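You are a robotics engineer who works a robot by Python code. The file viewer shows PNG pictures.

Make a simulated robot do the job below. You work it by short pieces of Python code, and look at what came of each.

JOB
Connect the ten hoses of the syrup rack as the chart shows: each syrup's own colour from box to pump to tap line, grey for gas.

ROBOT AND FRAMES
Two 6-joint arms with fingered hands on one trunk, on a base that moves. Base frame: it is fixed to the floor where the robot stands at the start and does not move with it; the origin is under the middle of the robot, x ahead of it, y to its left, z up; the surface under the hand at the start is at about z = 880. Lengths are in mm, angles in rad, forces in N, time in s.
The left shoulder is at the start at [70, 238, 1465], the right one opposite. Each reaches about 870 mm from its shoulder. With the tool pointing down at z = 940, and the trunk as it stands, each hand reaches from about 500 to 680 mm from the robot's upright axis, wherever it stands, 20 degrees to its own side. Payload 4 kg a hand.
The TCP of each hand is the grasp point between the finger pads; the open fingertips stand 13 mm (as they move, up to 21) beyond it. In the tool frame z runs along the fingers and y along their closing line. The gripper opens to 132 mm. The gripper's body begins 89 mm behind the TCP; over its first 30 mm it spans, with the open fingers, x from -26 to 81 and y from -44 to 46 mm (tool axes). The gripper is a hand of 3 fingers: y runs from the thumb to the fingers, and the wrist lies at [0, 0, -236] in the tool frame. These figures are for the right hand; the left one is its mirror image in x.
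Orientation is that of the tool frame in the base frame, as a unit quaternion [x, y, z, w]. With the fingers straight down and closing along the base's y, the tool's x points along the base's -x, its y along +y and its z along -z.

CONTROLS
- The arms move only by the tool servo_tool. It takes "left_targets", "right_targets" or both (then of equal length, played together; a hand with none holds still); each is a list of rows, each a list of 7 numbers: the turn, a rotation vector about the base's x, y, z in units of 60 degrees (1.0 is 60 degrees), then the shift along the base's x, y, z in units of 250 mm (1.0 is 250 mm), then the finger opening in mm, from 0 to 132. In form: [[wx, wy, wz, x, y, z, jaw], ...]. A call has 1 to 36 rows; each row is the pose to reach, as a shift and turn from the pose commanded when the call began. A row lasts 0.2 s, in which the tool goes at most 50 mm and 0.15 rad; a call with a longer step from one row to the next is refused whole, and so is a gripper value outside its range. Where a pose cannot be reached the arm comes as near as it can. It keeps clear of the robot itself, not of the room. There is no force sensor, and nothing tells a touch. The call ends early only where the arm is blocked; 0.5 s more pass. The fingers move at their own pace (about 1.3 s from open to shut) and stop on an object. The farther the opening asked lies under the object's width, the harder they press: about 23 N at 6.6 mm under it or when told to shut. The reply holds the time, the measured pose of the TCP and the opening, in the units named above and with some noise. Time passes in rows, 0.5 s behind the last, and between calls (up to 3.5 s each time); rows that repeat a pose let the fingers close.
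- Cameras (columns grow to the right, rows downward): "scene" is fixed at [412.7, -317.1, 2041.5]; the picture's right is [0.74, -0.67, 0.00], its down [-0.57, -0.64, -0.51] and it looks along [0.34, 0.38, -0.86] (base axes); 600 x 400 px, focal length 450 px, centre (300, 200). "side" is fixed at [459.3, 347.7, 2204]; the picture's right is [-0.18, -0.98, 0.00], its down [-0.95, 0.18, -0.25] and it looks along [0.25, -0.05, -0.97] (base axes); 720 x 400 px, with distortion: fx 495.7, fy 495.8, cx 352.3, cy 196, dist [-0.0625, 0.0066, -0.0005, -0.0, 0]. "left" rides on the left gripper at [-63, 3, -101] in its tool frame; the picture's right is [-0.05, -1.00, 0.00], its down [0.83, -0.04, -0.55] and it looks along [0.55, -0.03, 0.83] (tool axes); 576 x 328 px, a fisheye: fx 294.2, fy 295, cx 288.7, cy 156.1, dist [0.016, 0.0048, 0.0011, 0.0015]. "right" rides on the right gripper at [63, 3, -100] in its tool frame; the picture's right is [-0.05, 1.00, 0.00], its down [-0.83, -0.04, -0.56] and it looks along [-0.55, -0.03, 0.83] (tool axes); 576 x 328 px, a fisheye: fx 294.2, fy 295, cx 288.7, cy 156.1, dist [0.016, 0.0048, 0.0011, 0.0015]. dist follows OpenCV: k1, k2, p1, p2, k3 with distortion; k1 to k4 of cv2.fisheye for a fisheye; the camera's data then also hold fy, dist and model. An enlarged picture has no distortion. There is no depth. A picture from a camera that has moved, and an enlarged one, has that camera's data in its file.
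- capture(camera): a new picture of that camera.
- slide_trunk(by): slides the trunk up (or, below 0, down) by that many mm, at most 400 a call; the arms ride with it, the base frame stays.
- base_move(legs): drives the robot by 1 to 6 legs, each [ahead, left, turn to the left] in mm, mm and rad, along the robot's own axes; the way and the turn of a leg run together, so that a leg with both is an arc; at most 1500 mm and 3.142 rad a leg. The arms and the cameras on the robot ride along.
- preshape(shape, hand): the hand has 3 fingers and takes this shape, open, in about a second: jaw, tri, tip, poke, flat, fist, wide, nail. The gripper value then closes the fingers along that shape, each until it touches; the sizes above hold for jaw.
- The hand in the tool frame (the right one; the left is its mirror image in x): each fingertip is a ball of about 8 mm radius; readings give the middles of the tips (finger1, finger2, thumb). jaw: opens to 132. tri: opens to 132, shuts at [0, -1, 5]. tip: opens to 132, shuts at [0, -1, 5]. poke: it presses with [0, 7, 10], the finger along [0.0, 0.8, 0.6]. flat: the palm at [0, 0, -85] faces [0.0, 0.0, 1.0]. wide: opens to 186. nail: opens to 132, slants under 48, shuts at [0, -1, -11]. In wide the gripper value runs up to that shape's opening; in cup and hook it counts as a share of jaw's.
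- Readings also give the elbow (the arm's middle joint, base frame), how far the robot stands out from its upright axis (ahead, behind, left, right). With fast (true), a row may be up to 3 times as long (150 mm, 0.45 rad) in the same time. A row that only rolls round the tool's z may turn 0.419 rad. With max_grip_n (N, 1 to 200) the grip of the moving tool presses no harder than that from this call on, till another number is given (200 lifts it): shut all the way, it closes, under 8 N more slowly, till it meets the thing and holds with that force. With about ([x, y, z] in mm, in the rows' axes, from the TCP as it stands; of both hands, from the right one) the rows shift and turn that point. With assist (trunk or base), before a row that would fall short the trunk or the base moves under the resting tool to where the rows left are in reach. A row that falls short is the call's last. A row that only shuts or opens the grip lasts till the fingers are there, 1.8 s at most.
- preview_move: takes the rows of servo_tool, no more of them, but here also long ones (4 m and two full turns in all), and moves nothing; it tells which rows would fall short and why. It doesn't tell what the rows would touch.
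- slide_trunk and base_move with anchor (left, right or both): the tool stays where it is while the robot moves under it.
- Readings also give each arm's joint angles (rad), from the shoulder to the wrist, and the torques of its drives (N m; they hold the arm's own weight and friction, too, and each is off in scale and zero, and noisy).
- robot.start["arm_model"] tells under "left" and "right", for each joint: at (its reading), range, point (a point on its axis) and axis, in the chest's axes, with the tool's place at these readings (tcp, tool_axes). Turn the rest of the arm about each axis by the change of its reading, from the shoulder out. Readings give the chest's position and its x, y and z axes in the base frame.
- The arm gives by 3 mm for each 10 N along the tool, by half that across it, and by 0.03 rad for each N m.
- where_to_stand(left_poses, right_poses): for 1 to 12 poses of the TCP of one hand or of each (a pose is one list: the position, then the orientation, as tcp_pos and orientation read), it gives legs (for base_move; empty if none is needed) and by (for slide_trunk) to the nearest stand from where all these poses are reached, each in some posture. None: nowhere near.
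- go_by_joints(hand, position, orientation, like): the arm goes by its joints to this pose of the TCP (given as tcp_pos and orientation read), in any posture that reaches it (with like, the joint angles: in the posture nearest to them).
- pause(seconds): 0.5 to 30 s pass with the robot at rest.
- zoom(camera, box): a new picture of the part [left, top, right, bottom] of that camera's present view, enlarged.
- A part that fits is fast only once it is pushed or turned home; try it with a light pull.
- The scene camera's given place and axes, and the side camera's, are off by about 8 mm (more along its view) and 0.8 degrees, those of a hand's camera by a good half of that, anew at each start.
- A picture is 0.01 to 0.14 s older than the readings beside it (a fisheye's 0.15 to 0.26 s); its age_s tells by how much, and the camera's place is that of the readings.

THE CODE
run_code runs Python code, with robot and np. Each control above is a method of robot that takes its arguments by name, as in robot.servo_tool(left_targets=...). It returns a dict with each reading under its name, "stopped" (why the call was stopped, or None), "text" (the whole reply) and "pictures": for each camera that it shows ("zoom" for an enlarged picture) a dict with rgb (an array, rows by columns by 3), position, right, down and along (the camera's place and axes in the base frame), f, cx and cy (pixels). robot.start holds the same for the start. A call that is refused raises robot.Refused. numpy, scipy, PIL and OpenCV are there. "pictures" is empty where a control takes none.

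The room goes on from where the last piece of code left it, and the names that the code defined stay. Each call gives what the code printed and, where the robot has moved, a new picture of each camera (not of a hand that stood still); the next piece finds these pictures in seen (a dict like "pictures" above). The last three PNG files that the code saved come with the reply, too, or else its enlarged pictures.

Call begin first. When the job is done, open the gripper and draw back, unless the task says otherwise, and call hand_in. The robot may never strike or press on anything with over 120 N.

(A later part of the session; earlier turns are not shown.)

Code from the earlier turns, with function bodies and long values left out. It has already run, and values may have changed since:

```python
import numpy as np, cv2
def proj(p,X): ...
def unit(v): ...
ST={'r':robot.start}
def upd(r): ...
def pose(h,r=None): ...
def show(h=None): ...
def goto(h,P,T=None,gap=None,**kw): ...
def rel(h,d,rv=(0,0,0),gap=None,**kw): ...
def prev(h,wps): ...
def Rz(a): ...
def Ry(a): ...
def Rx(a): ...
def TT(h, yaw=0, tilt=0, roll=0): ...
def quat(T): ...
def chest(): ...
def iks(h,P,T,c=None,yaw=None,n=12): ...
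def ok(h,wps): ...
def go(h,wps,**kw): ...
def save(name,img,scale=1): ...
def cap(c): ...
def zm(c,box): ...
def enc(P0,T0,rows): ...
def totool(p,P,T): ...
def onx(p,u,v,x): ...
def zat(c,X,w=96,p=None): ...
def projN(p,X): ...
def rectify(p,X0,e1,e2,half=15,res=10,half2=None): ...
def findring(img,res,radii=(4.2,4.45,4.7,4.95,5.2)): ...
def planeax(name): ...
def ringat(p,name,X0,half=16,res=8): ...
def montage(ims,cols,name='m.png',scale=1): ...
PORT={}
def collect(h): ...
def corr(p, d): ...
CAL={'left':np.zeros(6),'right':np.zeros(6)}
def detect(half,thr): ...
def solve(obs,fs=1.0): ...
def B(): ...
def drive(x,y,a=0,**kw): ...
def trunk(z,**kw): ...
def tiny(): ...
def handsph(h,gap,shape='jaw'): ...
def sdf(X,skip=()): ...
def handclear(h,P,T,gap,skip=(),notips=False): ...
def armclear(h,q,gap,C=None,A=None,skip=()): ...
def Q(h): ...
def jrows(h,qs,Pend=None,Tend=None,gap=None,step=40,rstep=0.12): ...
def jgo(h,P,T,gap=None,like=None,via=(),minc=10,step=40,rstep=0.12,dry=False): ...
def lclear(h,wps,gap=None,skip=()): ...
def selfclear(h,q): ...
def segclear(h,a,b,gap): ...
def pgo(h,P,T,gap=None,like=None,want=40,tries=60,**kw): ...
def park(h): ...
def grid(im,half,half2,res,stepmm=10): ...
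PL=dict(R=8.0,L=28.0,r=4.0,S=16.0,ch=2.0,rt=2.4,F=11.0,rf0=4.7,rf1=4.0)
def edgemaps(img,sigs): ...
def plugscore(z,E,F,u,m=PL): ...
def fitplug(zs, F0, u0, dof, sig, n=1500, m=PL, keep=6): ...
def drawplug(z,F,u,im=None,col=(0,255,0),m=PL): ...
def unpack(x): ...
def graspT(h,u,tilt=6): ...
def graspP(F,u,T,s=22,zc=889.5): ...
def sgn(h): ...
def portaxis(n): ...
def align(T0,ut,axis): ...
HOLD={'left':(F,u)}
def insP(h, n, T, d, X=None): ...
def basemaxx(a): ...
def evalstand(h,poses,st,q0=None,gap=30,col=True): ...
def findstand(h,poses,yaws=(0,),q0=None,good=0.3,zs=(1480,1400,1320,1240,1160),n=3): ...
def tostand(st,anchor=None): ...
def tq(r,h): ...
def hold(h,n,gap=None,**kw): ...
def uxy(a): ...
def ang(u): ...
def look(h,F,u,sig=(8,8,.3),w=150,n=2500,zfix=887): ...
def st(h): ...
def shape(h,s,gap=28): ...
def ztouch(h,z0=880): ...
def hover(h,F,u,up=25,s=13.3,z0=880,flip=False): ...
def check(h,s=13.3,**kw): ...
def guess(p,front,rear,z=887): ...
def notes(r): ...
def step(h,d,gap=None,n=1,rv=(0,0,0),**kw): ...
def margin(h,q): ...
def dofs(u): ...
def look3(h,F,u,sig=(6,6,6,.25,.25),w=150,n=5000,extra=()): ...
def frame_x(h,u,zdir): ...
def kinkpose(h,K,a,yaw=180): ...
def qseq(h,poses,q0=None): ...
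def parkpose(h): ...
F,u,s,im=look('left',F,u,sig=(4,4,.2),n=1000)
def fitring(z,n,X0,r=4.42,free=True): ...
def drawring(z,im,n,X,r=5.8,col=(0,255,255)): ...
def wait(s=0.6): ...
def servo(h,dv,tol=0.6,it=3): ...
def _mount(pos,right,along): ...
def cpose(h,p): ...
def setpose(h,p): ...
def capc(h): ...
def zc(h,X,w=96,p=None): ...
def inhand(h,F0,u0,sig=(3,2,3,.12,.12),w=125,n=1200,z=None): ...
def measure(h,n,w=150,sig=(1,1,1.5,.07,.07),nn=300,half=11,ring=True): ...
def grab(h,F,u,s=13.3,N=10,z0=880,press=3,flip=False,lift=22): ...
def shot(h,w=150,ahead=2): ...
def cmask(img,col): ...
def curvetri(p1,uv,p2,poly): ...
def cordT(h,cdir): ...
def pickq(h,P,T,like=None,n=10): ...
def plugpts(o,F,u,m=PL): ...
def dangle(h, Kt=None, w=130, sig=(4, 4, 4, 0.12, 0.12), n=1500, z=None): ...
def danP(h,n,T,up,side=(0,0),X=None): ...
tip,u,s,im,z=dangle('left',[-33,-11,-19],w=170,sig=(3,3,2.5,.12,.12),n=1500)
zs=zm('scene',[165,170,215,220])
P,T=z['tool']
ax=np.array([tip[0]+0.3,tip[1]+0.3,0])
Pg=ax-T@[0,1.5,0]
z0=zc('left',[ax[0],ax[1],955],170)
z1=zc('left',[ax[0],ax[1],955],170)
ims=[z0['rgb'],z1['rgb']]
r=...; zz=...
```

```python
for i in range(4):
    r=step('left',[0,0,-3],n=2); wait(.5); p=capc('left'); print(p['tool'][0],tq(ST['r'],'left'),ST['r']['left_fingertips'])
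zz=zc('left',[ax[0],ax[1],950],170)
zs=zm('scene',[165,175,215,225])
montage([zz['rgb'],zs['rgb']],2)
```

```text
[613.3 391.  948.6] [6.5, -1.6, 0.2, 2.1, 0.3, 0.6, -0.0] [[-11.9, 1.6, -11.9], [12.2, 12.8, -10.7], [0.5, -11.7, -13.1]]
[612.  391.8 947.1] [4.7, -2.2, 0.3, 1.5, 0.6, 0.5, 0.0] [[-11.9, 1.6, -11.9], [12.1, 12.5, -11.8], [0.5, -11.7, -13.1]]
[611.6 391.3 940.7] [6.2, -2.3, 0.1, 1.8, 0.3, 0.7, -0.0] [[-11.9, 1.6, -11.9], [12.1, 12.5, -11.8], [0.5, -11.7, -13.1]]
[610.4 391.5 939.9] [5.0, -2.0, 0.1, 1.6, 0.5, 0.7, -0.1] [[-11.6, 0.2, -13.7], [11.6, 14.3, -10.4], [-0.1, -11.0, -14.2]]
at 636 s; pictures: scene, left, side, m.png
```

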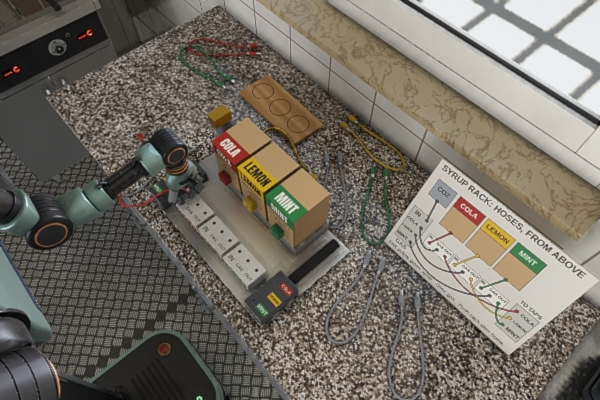

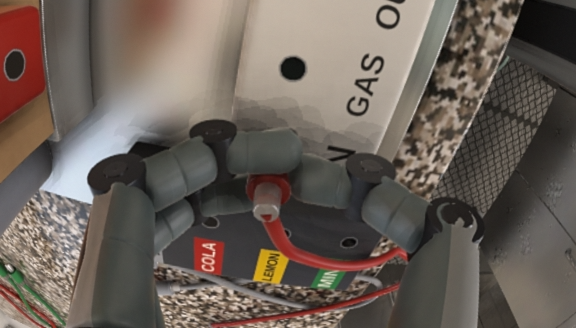

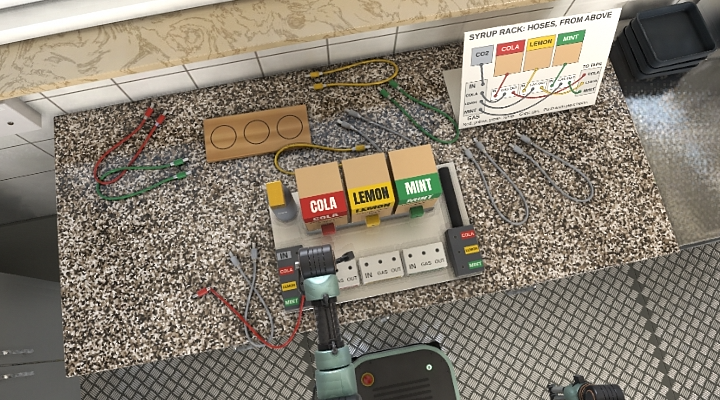

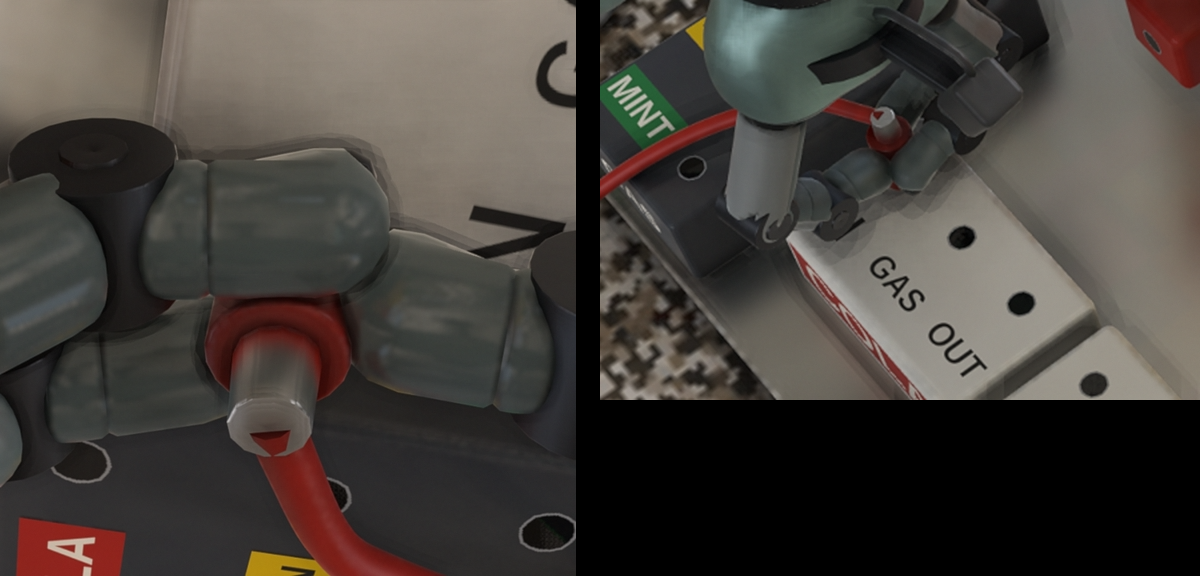

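```python
for d in (-3,-3,10,6,4,3):
    r=step('left',[0,0,d],n=2); wait(.5); p=capc('left'); print(d,p['tool'][0],tq(ST['r'],'left'))
step('left',[0,0,-5]); hold('left',3,gap=30); step('left',[0,0,45],n=4)
go('left',[([545,372,985],TT('left',10,35))]); wait()
z=zc('left',[612,393,950],110); 
u0=np.array([0,0,-1.]); F,u,s=fitplug(z,[612.5,393,937],u0,dofs(u0),(2,2,3,.05,.05),n=600); print(F,u.round(3).tolist(),s)
montage([z['rgb']],1)
```

```text
-3 [611.1 391.2 937.5] [4.7, -1.1, -0.0, 1.0, 0.2, 1.1, 0.0]
-3 [609.8 391.8 936.4] [4.5, -0.2, 0.2, 0.8, -0.1, 0.9, -0.0]
10 [610.6 391.1 937.7] [10.2, -0.7, 0.2, 5.4, -0.1, 0.4, -0.0]
6 [610.2 391.1 939.4] [12.5, -1.2, 0.1, 7.9, -0.4, 0.3, 0.0]
4 [609.9 391.2 940. ] [14.8, -0.7, 0.4, 9.6, -0.5, 0.1, -0.0]
3 [611.3 391.6 943.9] [15.9, -1.3, 0.4, 9.9, -0.3, 0.4, -0.1]
PREVIEW: left hand would fall short: row 1, 2, 3, 4, 5, 6, 7, 8, 9 (row 1: the arm would meet the robot's body; short by 3.0 mm and 0.087 rad; no clear posture reaches the last pose from here; it does with the base -71.0 mm ahead and -71.0 to the left; it does with the tool turned by [-0.209, -0.035, -0.157] rad about the base axes; with assist the robot looks for a place from which the rows are in reach)
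Traceback (most recent call last):
  File "code90", line 5, in <module>
    go('left',[([545,372,985],TT('left',10,35))]); wait()
    ~~^^^^^^^^^^^^^^^^^^^^^^^^^^^^^^^^^^^^^^^^^^^
RuntimeError: preview fails
at 647 s; pictures: scene, left, side
```

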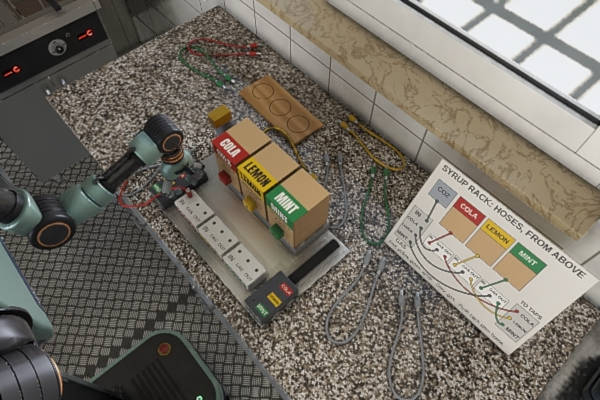

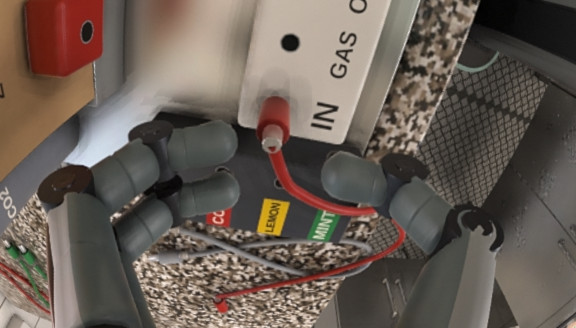

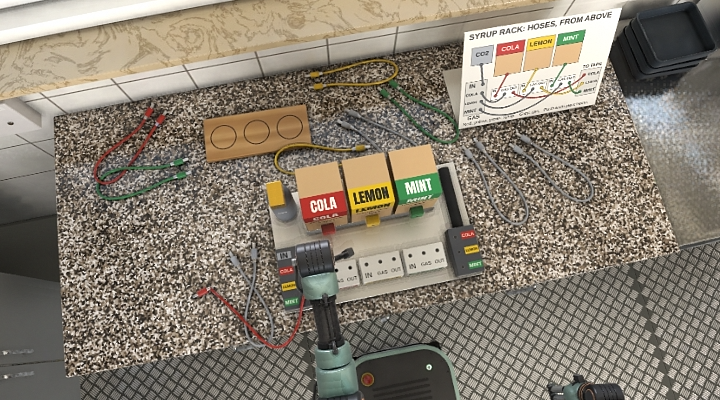

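```python
wait(); z=zc('left',[612,393,950],100); 
u0=np.array([0,0,-1.]); F,u,s=fitplug(z,[612.5,393,938],u0,dofs(u0),(2,2,3,.05,.05),n=800); print(F,u.round(3).tolist(),s)
zs=corr(zm('scene',[172,182,202,212]),CAL['scene'])
montage([z['rgb'],zs['rgb']],2)
```

```text
[613.  392.9 940.1] [-0.012, -0.003, -1.0] 0.458
at 648 s; pictures: scene, side, m.png
```

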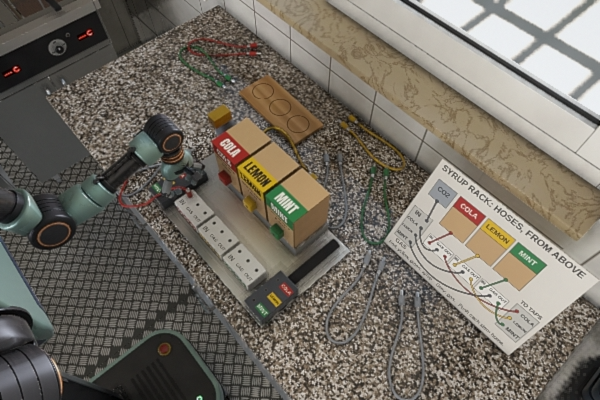

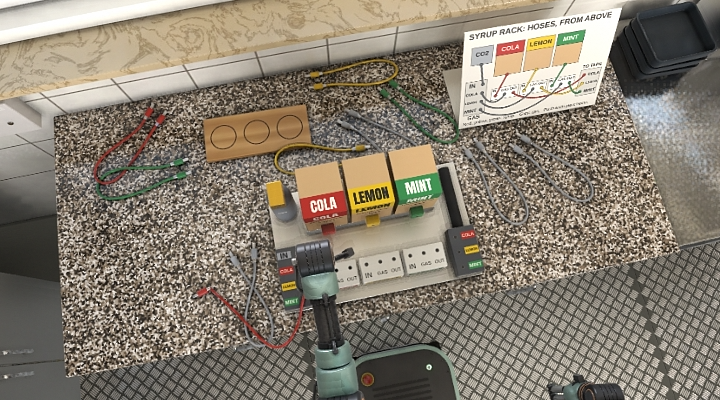

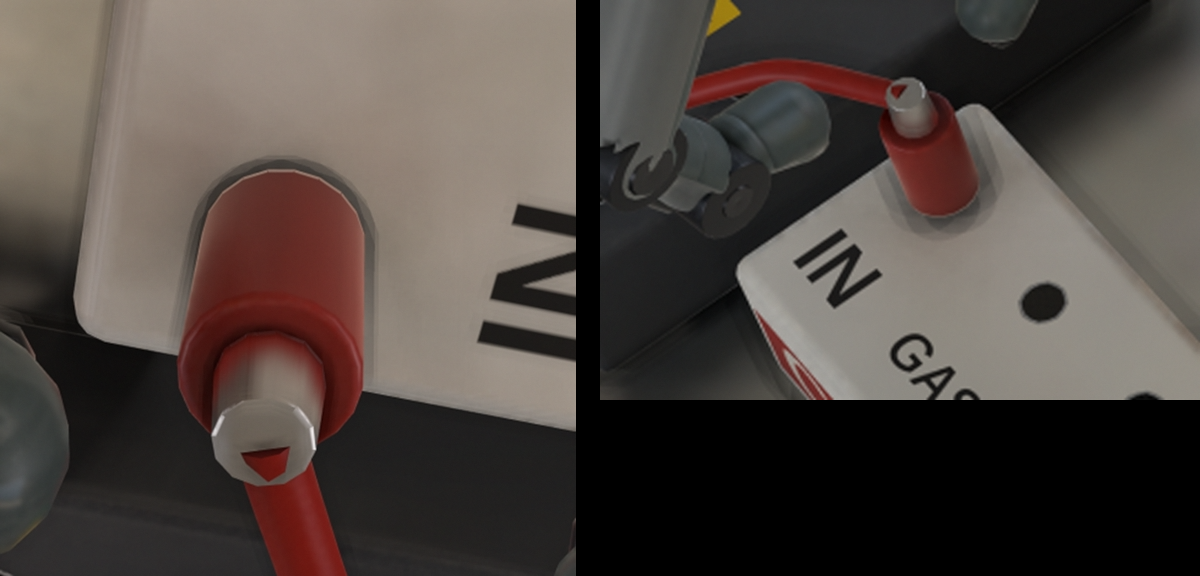

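```python
go('left',[([600,440,1030],TT('left',60,10))])
drive(60,100,0,anchor='left')
go('left',[([540,380,1020],TT('left',0,35)),([500,350,940],TT('left',0,55))],gap=70); wait()
z=zc('left',[612,393,950],70); save('a.png',z['rgb']); print(z['position'])
F,u,s=fitplug(z,[612.5,393,938],u0,dofs(u0),(2,2,3,.05,.05),n=800); print(F,u.round(3).tolist(),s)
```

```text
base [59.2, 94.8, -0.001] None
[378.9 348.5 944.7]
[613.6 392.9 938.5] [-0.015, -0.024, -1.0] 0.348
at 656 s; pictures: scene, right, left, side, a.png
```

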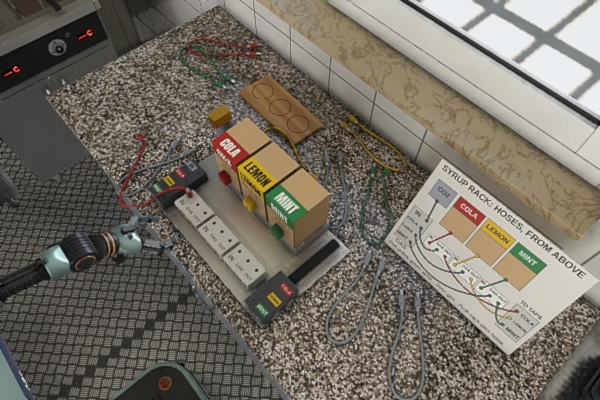

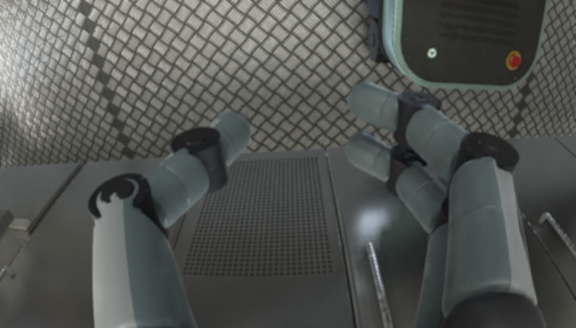

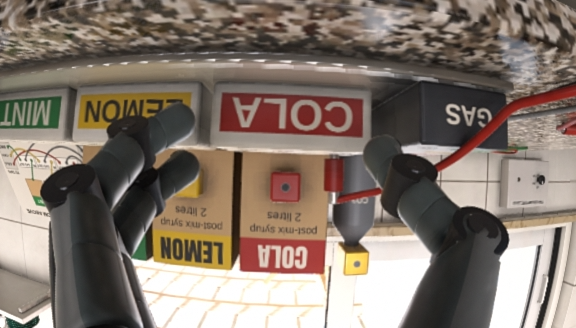

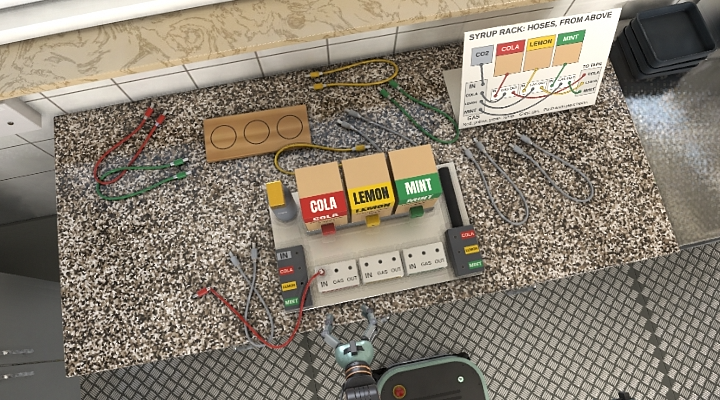

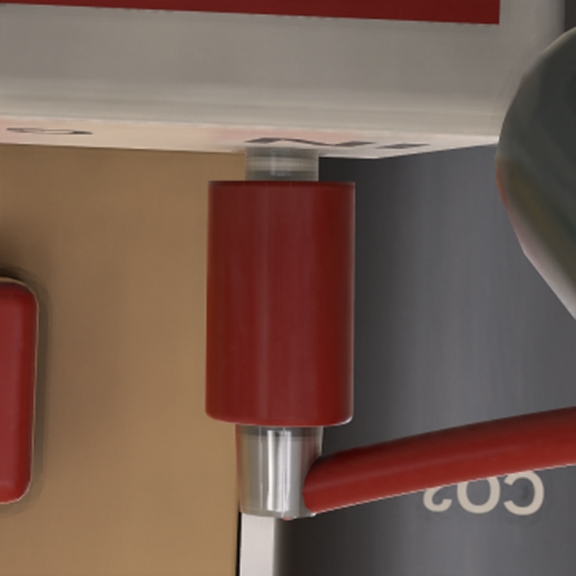

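```python
go('left',[([490,360,1020],TT('left',0,35))])
shape('left','jaw',30); r=hold('left',5,gap=0,max_grip_n=20); st('left'); th=np.array(r['left_fingertips'][2])
T=TT('left',0,0); top=np.array([612.8,392.9,975.5]); P=top+[0,0,8]-T@th
go('left',[(P+[0,0,30],T),(P+[0,0,8],T)],step=20); wait()
z=zc('left',top,130); ct=z; im=z['rgb'].copy(); Pc,Tc=z['tool']; print(Pc,P,tq(ST['r'],'left'))
for X,col in ((Pc+Tc@th,(0,255,0)),(top,(0,255,255)),(Pc+Tc@th-[0,0,16],(255,0,255))): cv2.circle(im,tuple(int(v) for v in proj(z,X)),3,col,-1)
save('a.png',im)
```

```text
t 663.8 gap 0.1 [[-11.5, 2.9, 3.9], [12.2, 1.6, 4.4], [-0.3, -2.0, 1.8]]
[616.  388.5 988.6] [613.1 390.9 985.3] [13.6, 2.1, -0.0, 5.9, 0.1, -0.0, -0.0]
at 670 s; pictures: scene, left, side, a.png
```

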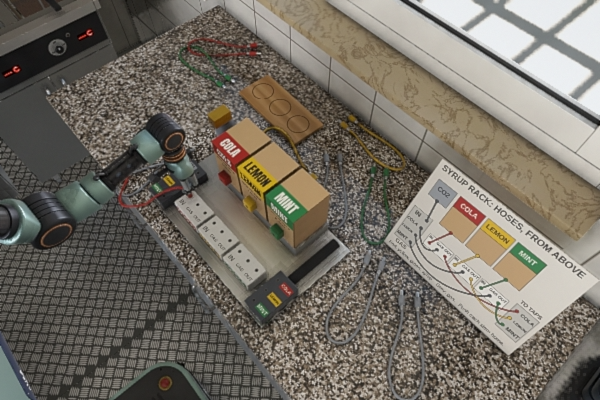

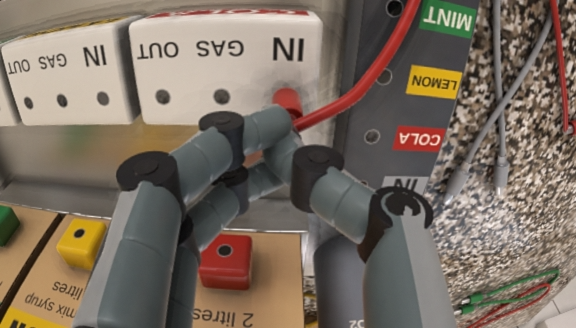

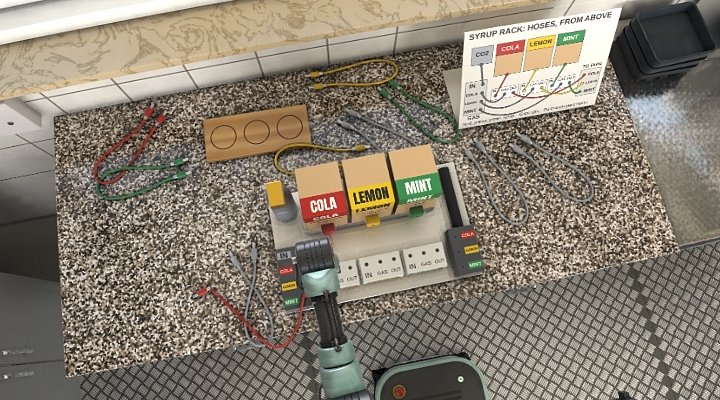

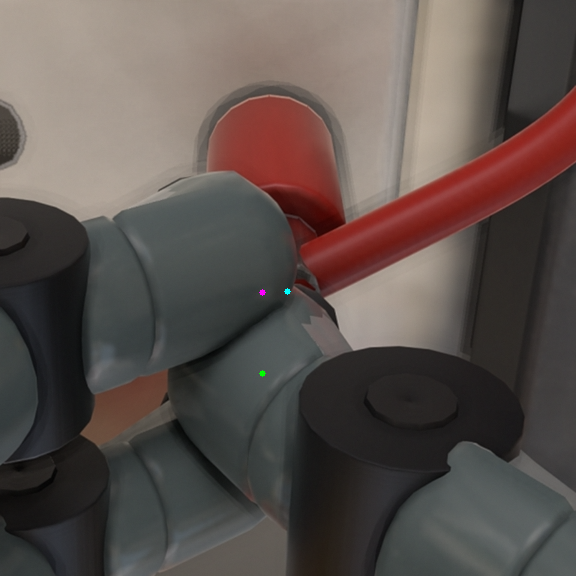

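```python
step('left',[-2.5,2.3,2]); 
for i in range(8):
    r=step('left',[0,0,-4],n=2); wait(.5); p=capc('left'); print(p['tool'][0],r['left_tcp_pos'],tq(ST['r'],'left'),ST['r']['left_fingertips'][2])
z=zc('left',top,130); 
step('left',[0,0,55],n=5); go('left',[([490,360,1020],TT('left',0,35)),([500,350,940],TT('left',0,55))],gap=70); wait()
z2=zc('left',[612,393,950],70); montage([z['rgb'],z2['rgb']],2,scale=.8)
```

```text
[613.7 390.3 988.9] [611.6, 391.1, 988.9] [13.1, 2.2, -0.2, 5.6, 0.0, -0.0, -0.1] [0.3, -2.2, 3.0]
[612.8 390.4 986.2] [612.0, 390.7, 987.7] [11.5, 1.2, 0.4, 4.5, 0.2, -0.0, 0.0] [-0.3, 0.4, 1.8]
[612.2 390.6 985.4] [611.5, 392.2, 987.1] [9.0, 1.1, 0.3, 2.8, 0.3, 0.1, -0.0] [0.4, -0.3, 0.8]
[612.4 391.6 981.8] [611.1, 393.0, 983.0] [8.2, 1.2, 0.3, 2.8, 0.3, 0.0, -0.0] [0.4, -0.3, 0.8]
[613.1 391.7 982.1] [611.3, 393.5, 982.5] [5.7, -1.2, 0.2, 1.1, 0.8, 0.2, -0.1] [0.4, 1.5, 1.4]
[613.6 392.9 981.3] [612.0, 392.7, 981.5] [4.1, -1.6, 0.4, -0.3, 1.2, 0.8, -0.0] [-0.7, 1.8, 0.3]
[612.5 393.4 981.5] [611.9, 394.0, 980.5] [0.8, -2.8, 0.5, -2.4, 1.5, 0.9, -0.0] [0.0, 2.7, -1.3]
[614.  393.7 979.5] [612.5, 393.3, 979.3] [-0.5, -4.7, 0.1, -4.6, 1.8, 1.3, 0.0] [0.5, 2.7, -2.1]
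at 695 s; pictures: scene, left, side, m.png
```

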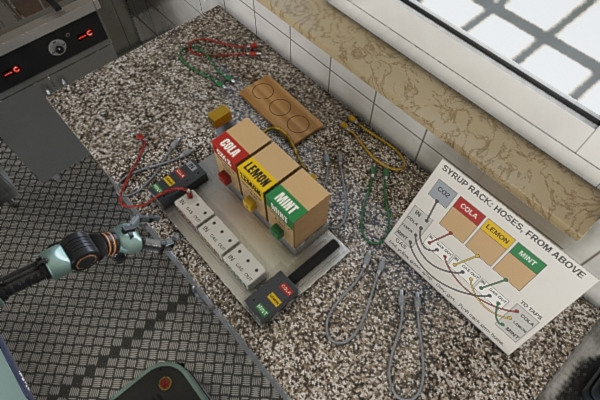

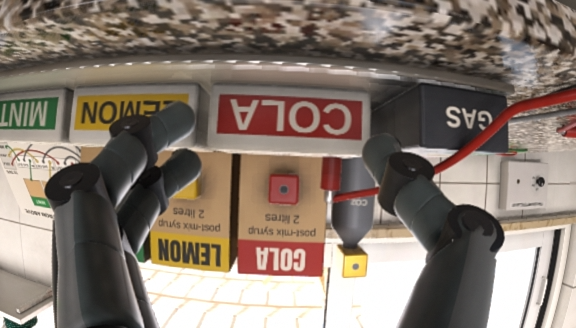

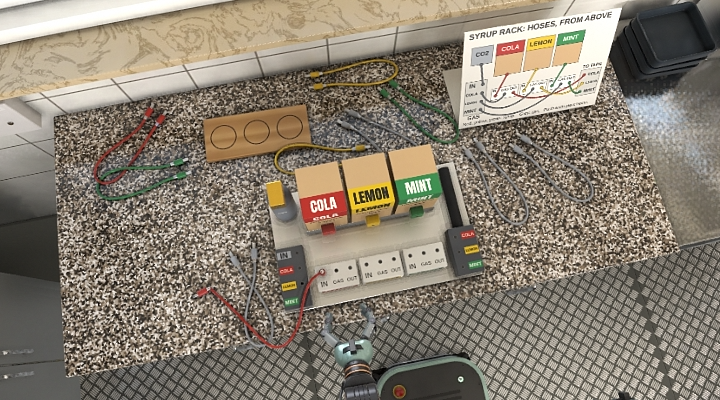

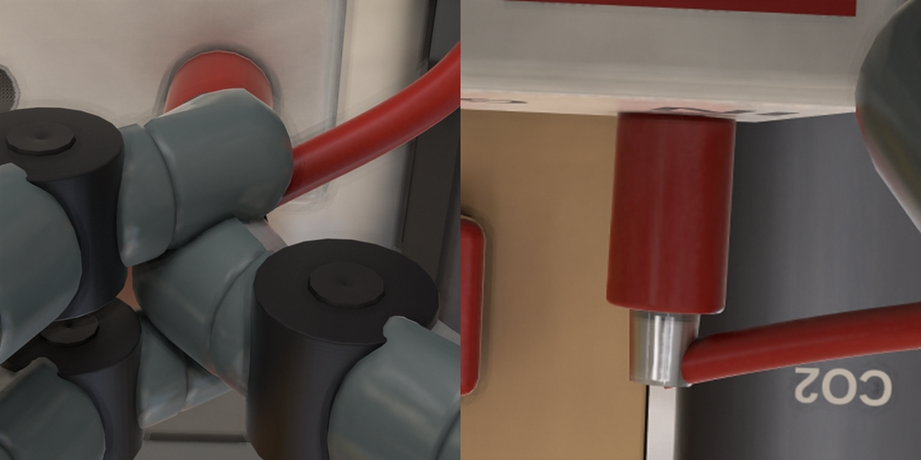

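```python
PL.update(R=7.9,L=25.6,r=3.95,S=17.8,F=10.4,rf0=4.8,rf1=3.95); exec(open('lib22.py').read().replace('-L-.8','-L-.4').replace('DK={}','')); HANG=PL['L']+PL['F']+PL['S']
go('left',[([470,380,1030],TT('left',0,35))])
zS=corr(zm('side',[180,240,330,360]),CAL['side']); save('a.png',zS['rgb'])
```

```text
at 696 s; pictures: scene, left, side, a.png
```

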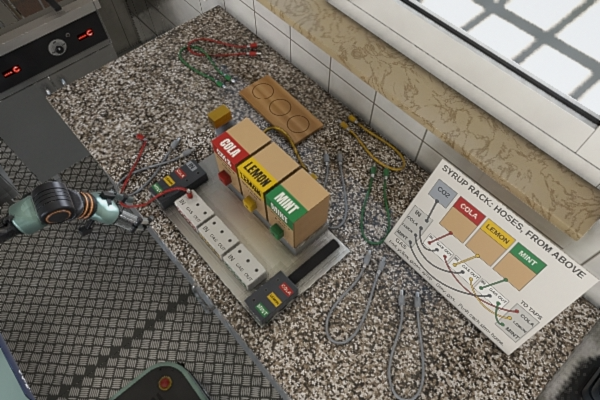

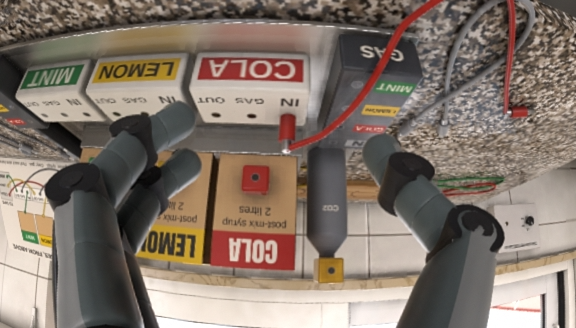

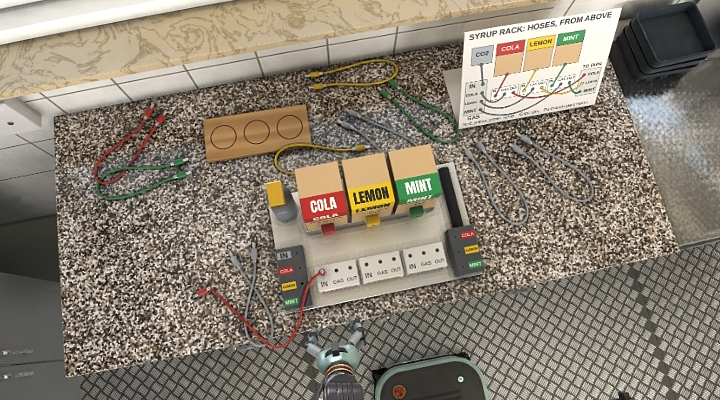

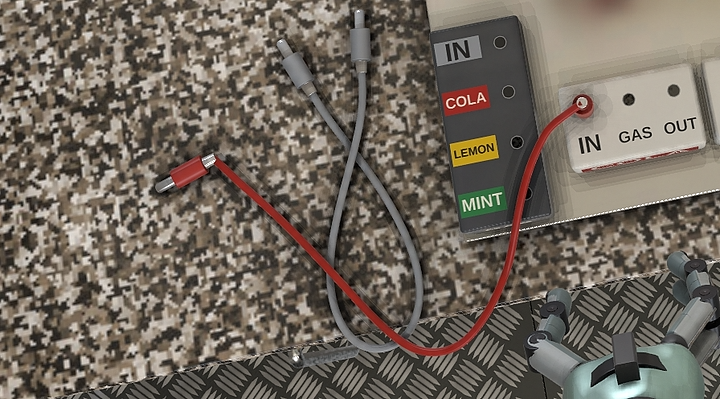

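```python
F,u=guess(zS,(176,178),(202,165)); print(F,ang(u))
shape('left','nail',28)
stn=findstand('left',[hover('left',F,u,30),hover('left',F,u,-4)],q0=np.array([.4,.4,0,1.2,.3,-1.5,0.2]),n=2)
go('left',[([520,480,1050],TT('left',40,20))])
drive(100,260,0); trunk(1440)
pgo('left',*hover('left',F,u,60),like=[.4,.4,0,1.2,.3,-1.5,0.2]); go('left',[hover('left',F,u)])
F,u,s,im=look('left',F,u,sig=(6,6,.15),n=1200,zfix=888)
grab('left',F,u,N=15); im2=check('left',n=500)
montage([im,im2],2,scale=.7)
```

```text
[625.5 725.6 887. ] 106.39893170647667
stand [ 123.  215.    0. 1400.] margin 0.42 [[0.42, 0.56, 0.0, 1.1, 0.51, -1.58, 0.04], [0.44, 0.52, 0.0, 0.98, 0.47, -1.49, 0.0]]
stand [ 223.  215.    0. 1480.] margin 0.62 [[0.05, 0.64, 0.0, 1.28, 0.65, -1.39, 0.11], [0.09, 0.58, 0.0, 1.14, 0.6, -1.3, 0.05]]
base [99.5, 257.5, -0.007] None
look [624.8 727.5 888.8] 108.4 0.477
grab: down [628.7 715.8 876.2] want [629.  714.9 877. ] gap 11.7 10.5 [[-11.2, 11.3, -11.5], [11.8, 12.2, -11.3], [-0.4, -15.8, -13.6]]
inhand [ 13.6  -2.1 -11.5] [0.999, -0.027, 0.02] 0.345
at 713 s; pictures: scene, right, left, side, m.png
```

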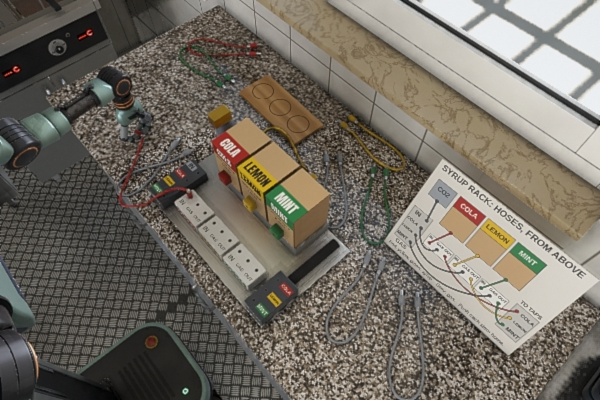

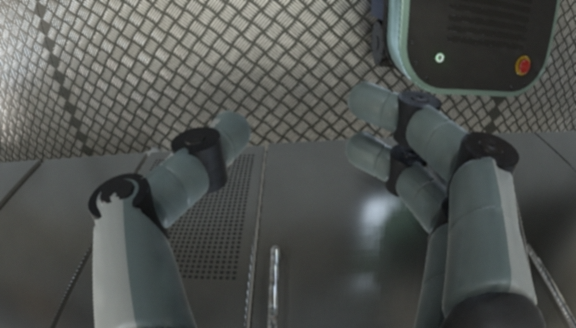

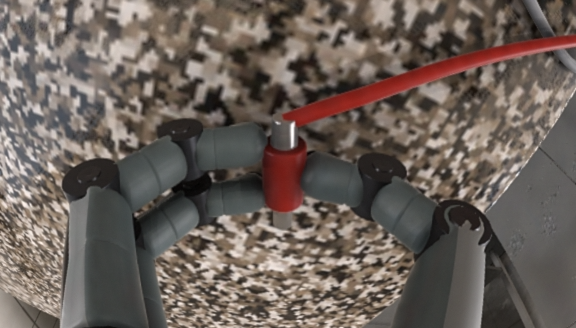

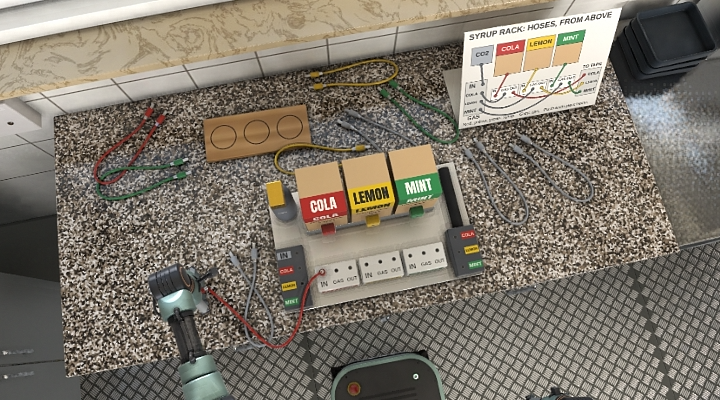

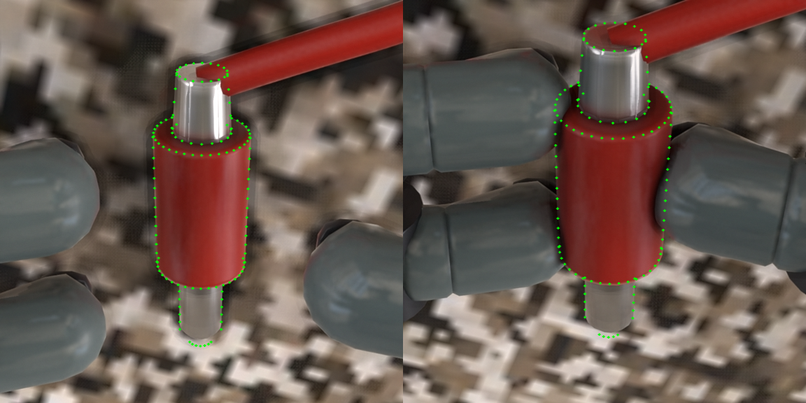

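```python
PL['S']=16.0; HANG=PL['L']+PL['F']+PL['S']
lib23=r'''
def ringdepth(z,n,X,r0=4.43):
    Xf,r,s=fitring(z,n,X); o=z['position']; return o+(Xf-o)*r0/r,r,s
def measureH(h,n,w=150,sig=(1,1,1.2,.05,.05),nn=300,ring=True):
    wait(); P,T=pose(h); Fh,uh=HOLD[h]; ax=portaxis(n)
    z=zc(h,P+T@(Fh+4*uh),w); P,T=z['tool']
    F,u,sc,im,_=inhand(h,Fh,uh,sig=sig,n=nn,z=z); HOLD[h]=(F,u)
    tip=P+T@(F+PL['S']*u); uw=T@u
    X,s,r,_=ringat(z,n,PORT[n],10); drawring(z,im,n,X)
    out=[X]
    if ring:
        z2=zc(h,X,50); X2,s2,_,_=ringat(z2,n,X,7); X3,rr,ss=ringdepth(z2,n,X2); X3=X3+z['position']-z2['position']; out.append(X3); print('ring r %.3f'%rr,round(ss,2),'dX',X3-PORT[n])
    o=z['position']; v=tip-o; on=o+v*((X-o)@ax)/(v@ax)
    print('F',F,'u',u.round(3).tolist(),sc,'| ring',round(s,2),'dX',X-PORT[n],'hole-tip',[Y-tip for Y in out],'if touching',X-on,'tilt',np.degrees(uw-ax*(uw@ax)))
    return [Y-tip for Y in out],unit(v),im,z
'''
open('lib23.py','w').write(lib23); exec(lib23)
go('left',[([630,680,1010],TT('left',70,0)),([640,600,1030],TT('left',20,0))],step=25); st('left')
trunk(1480,anchor='left'); drive(110,60,0); st('left')
T=align(TT('left',0,0),HOLD['left'][1],portaxis('boxC')); P=insP('left','boxC',T,12)
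go('left',[(P+[0,0,60],T),(P,T)],step=15)
E,v,im,z=measureH('left','boxC'); save('a.png',im); st('left')
```

```text
t 716.5 gap 10.7 [[-11.2, 11.3, -11.5], [11.9, 11.2, -10.6], [-0.4, -15.8, -13.6]]
base [106.3, 56.2, -0.002] None
  t 720.0 gap 10.2 [[-11.2, 11.3, -11.5], [11.9, 11.2, -10.6], [-0.1, -16.0, -11.4]]
ring r 4.400 0.65 dX [ 0.7 -1.8  0.4]
F [ 13.8  -2.6 -12. ] u [0.999, -0.02, -0.037] 0.273 | ring 0.92 dX [ 0.  -1.7  1. ] hole-tip [array([10.3, -4. ,  1.7]), array([11.1, -4.1,  1. ])] if touching [ 0.  -4.3 10.8] tilt [ 0.  -0.1  3.2]
  t 724.0 gap 9.7 [[-11.2, 11.3, -11.5], [11.9, 11.2, -10.6], [-0.1, -16.0, -11.4]]
at 724 s; pictures: scene, right, left, side, a.png
```

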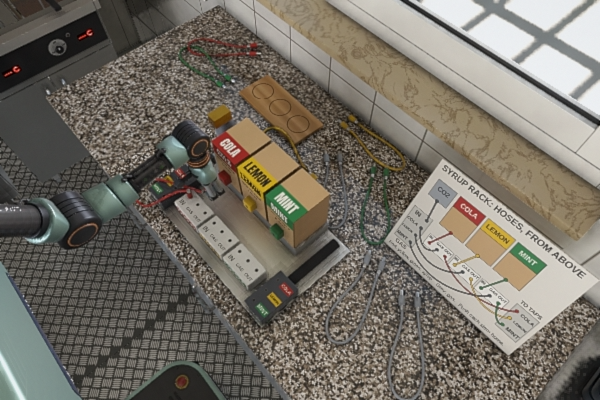

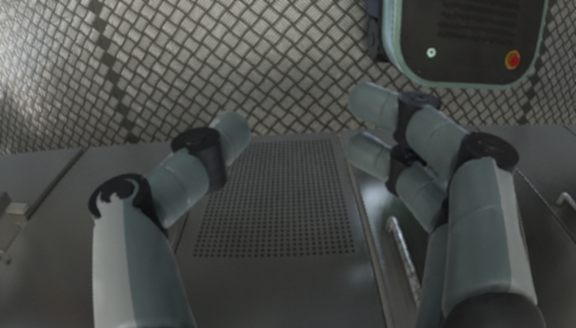

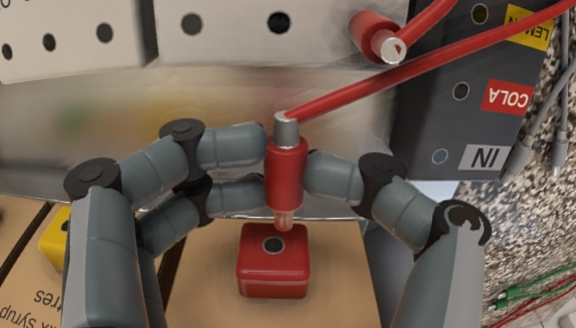

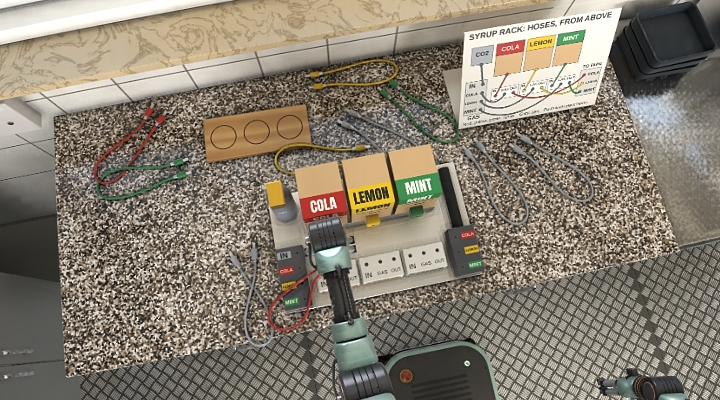

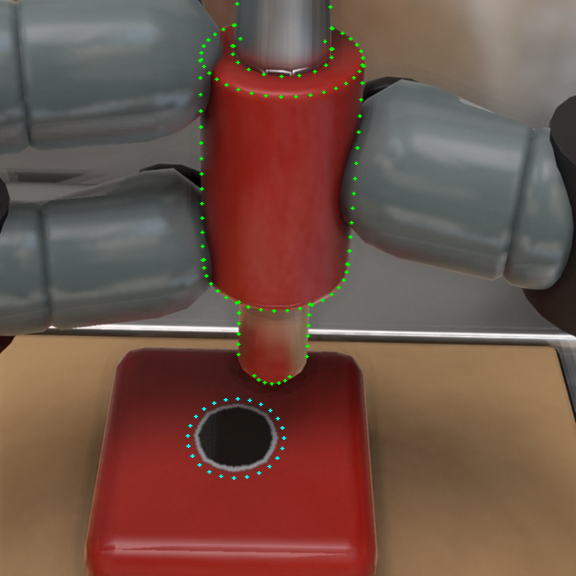

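```python
def tipshot(h,w=80):
    wait(); P,T=pose(h); Fh,uh=HOLD[h]; z=zc(h,P+T@(Fh+12*uh),w); P,T=z['tool']; im=z['rgb'].copy()
    cv2.circle(im,tuple(int(v) for v in proj(z,P+T@(Fh+PL['S']*uh))),3,(0,255,0),-1); return im
step('left',[7,-4,1.3],n=2); a=tipshot('left')
step('left',[3,0,0],n=2); b=tipshot('left')
step('left',[2,0,0],n=2); c=tipshot('left')
montage([a,b,c],3,scale=.7)
```

```text
at 729 s; pictures: scene, left, side, m.png
```

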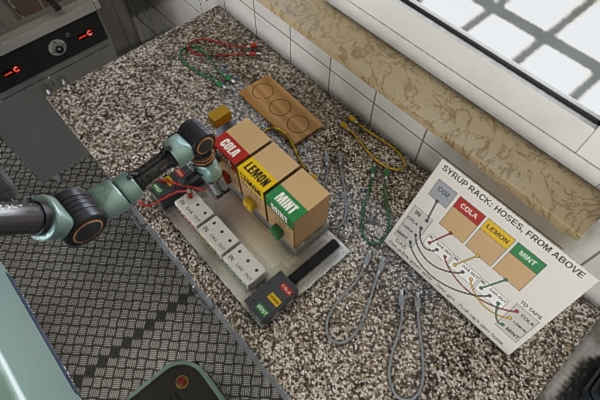

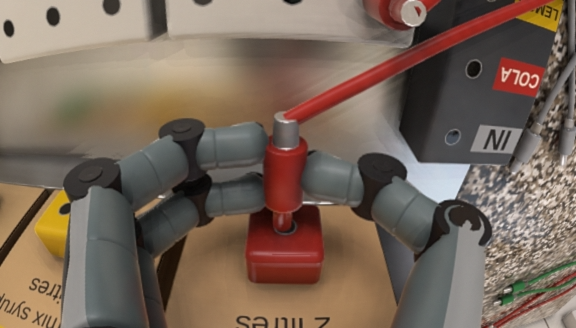

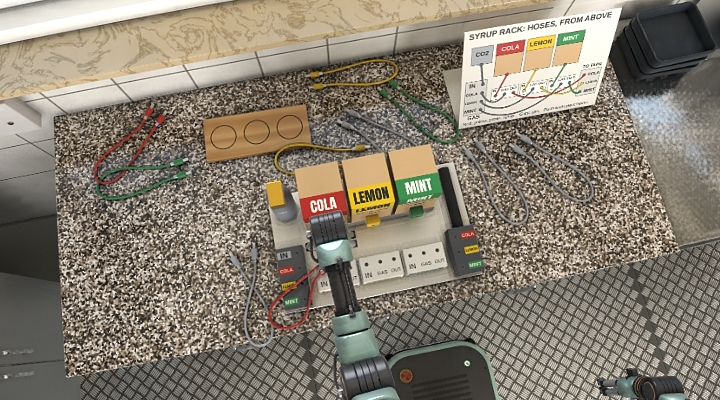

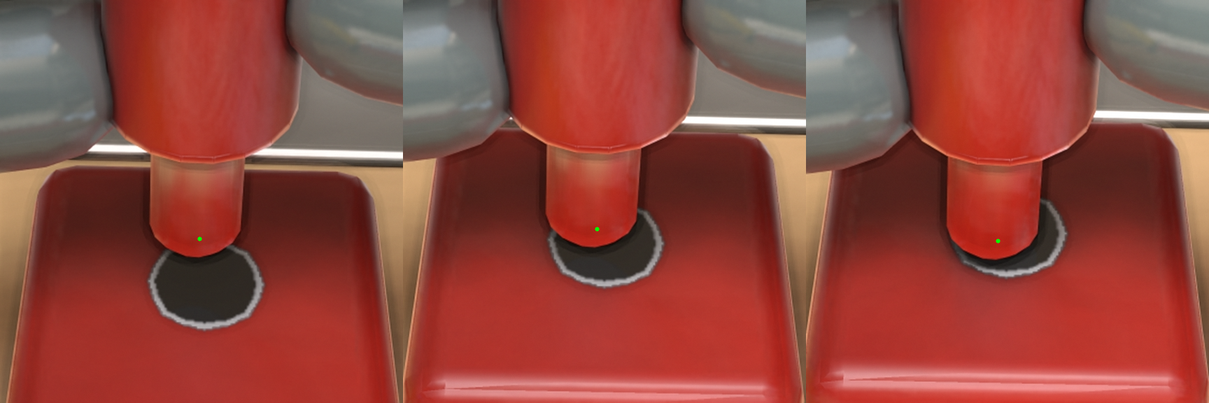

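```python
step('left',[1.2,0.9,-1.0]); a=tipshot('left')
step('left',[1.8,0,-0.5]); b=tipshot('left')
montage([a,b],2,scale=.7); st('left')
```

```text
t 731.4 gap 10.0 [[-11.2, 11.3, -11.5], [11.9, 11.2, -10.6], [0.2, -16.6, -11.6]]
at 731 s; pictures: scene, side, m.png
```

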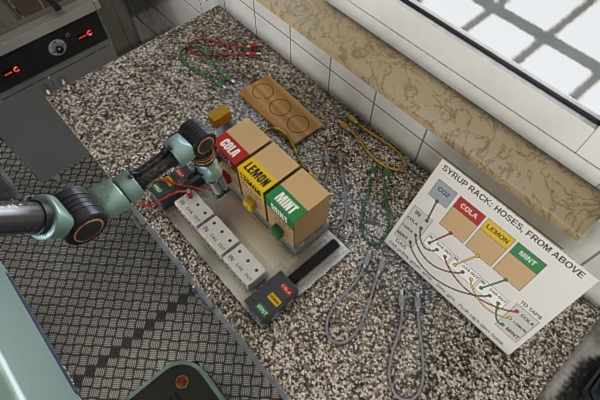

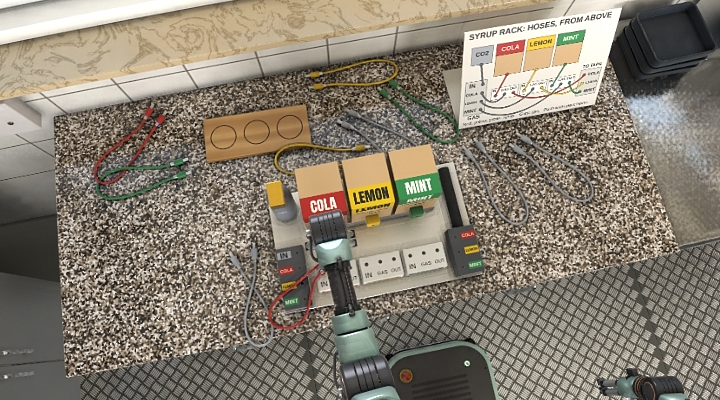

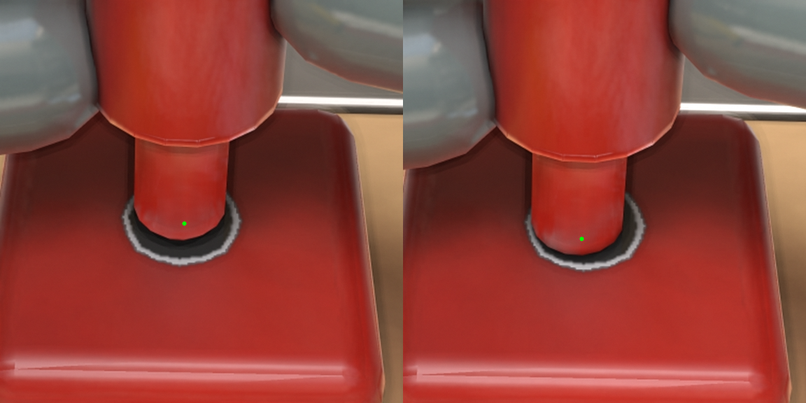

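```python
step('left',[1.2,0.3,-1.2]); a=tipshot('left'); print(tq(ST['r'],'left'))
step('left',[2,0,-0.3]); b=tipshot('left'); print(tq(ST['r'],'left'))
montage([a,b],2,scale=.7); st('left')
```

```text
[14.0, 1.5, 0.1, 5.9, 0.3, 0.3, -0.0]
[14.6, 1.0, 0.5, 6.3, 0.2, 0.3, 0.0]
  t 733.7 gap 10.0 [[-11.2, 11.3, -11.5], [11.9, 11.2, -10.6], [0.2, -16.6, -11.6]]
at 734 s; pictures: scene, left, side, m.png
```

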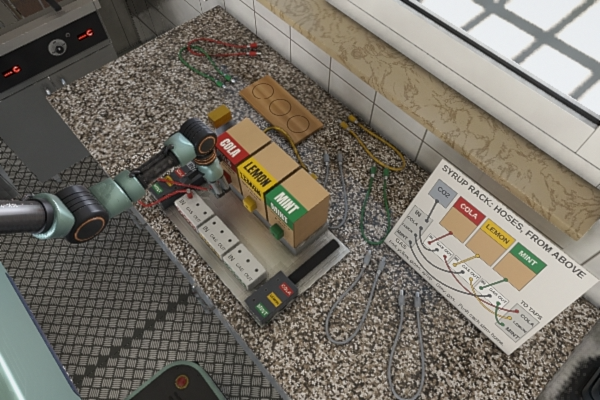

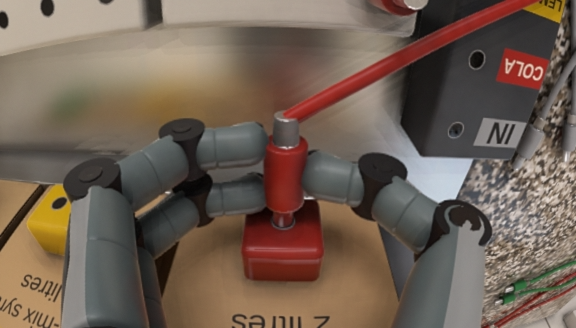

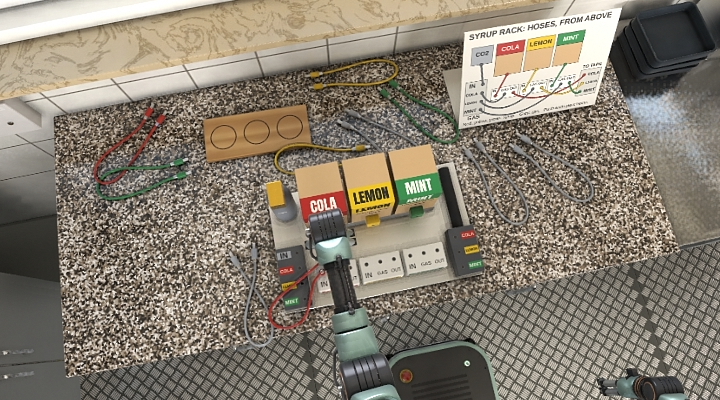

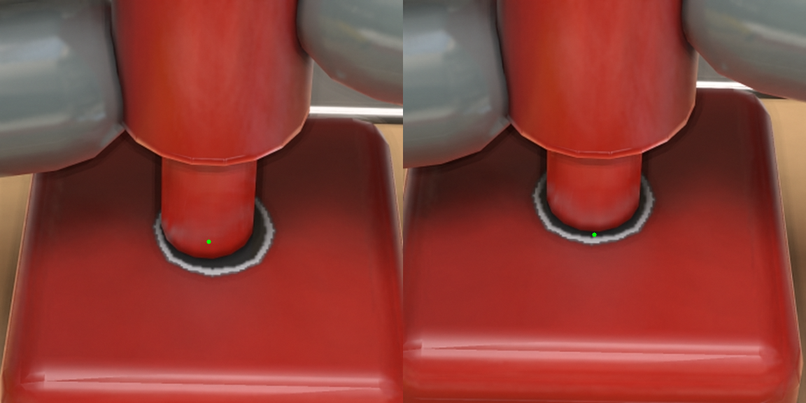

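```python
hold('left',1,gap=0,max_grip_n=23); ims=[]
for i in range(5):
    r=step('left',[3,0,0],n=2); im=tipshot('left',120); print(pose('left')[0],tq(ST['r'],'left'))
    if i in (1,3,4): ims.append(im)
montage(ims,3,scale=.7); st('left')
```

```text
[681.9 355.1 956.6] [16.1, 1.2, 0.1, 7.0, 0.3, 1.3, -0.0]
[685.5 354.1 956.7] [16.1, 1.4, 0.0, 6.9, 0.2, 1.0, 0.0]
[684.3 354.  956.7] [16.2, 1.2, 0.5, 6.7, 0.3, 1.5, -0.1]
[686.4 353.7 957.2] [18.5, 0.8, -0.1, 7.4, 0.4, 2.1, -0.0]
[686.3 353.1 957.5] [20.3, 1.0, -0.0, 8.8, 0.3, 3.2, -0.0]
  t 740.6 gap 8.8 [[-12.0, 10.7, -10.9], [11.8, 10.8, -11.7], [0.2, -16.6, -11.6]]
at 741 s; pictures: scene, left, side, m.png
```

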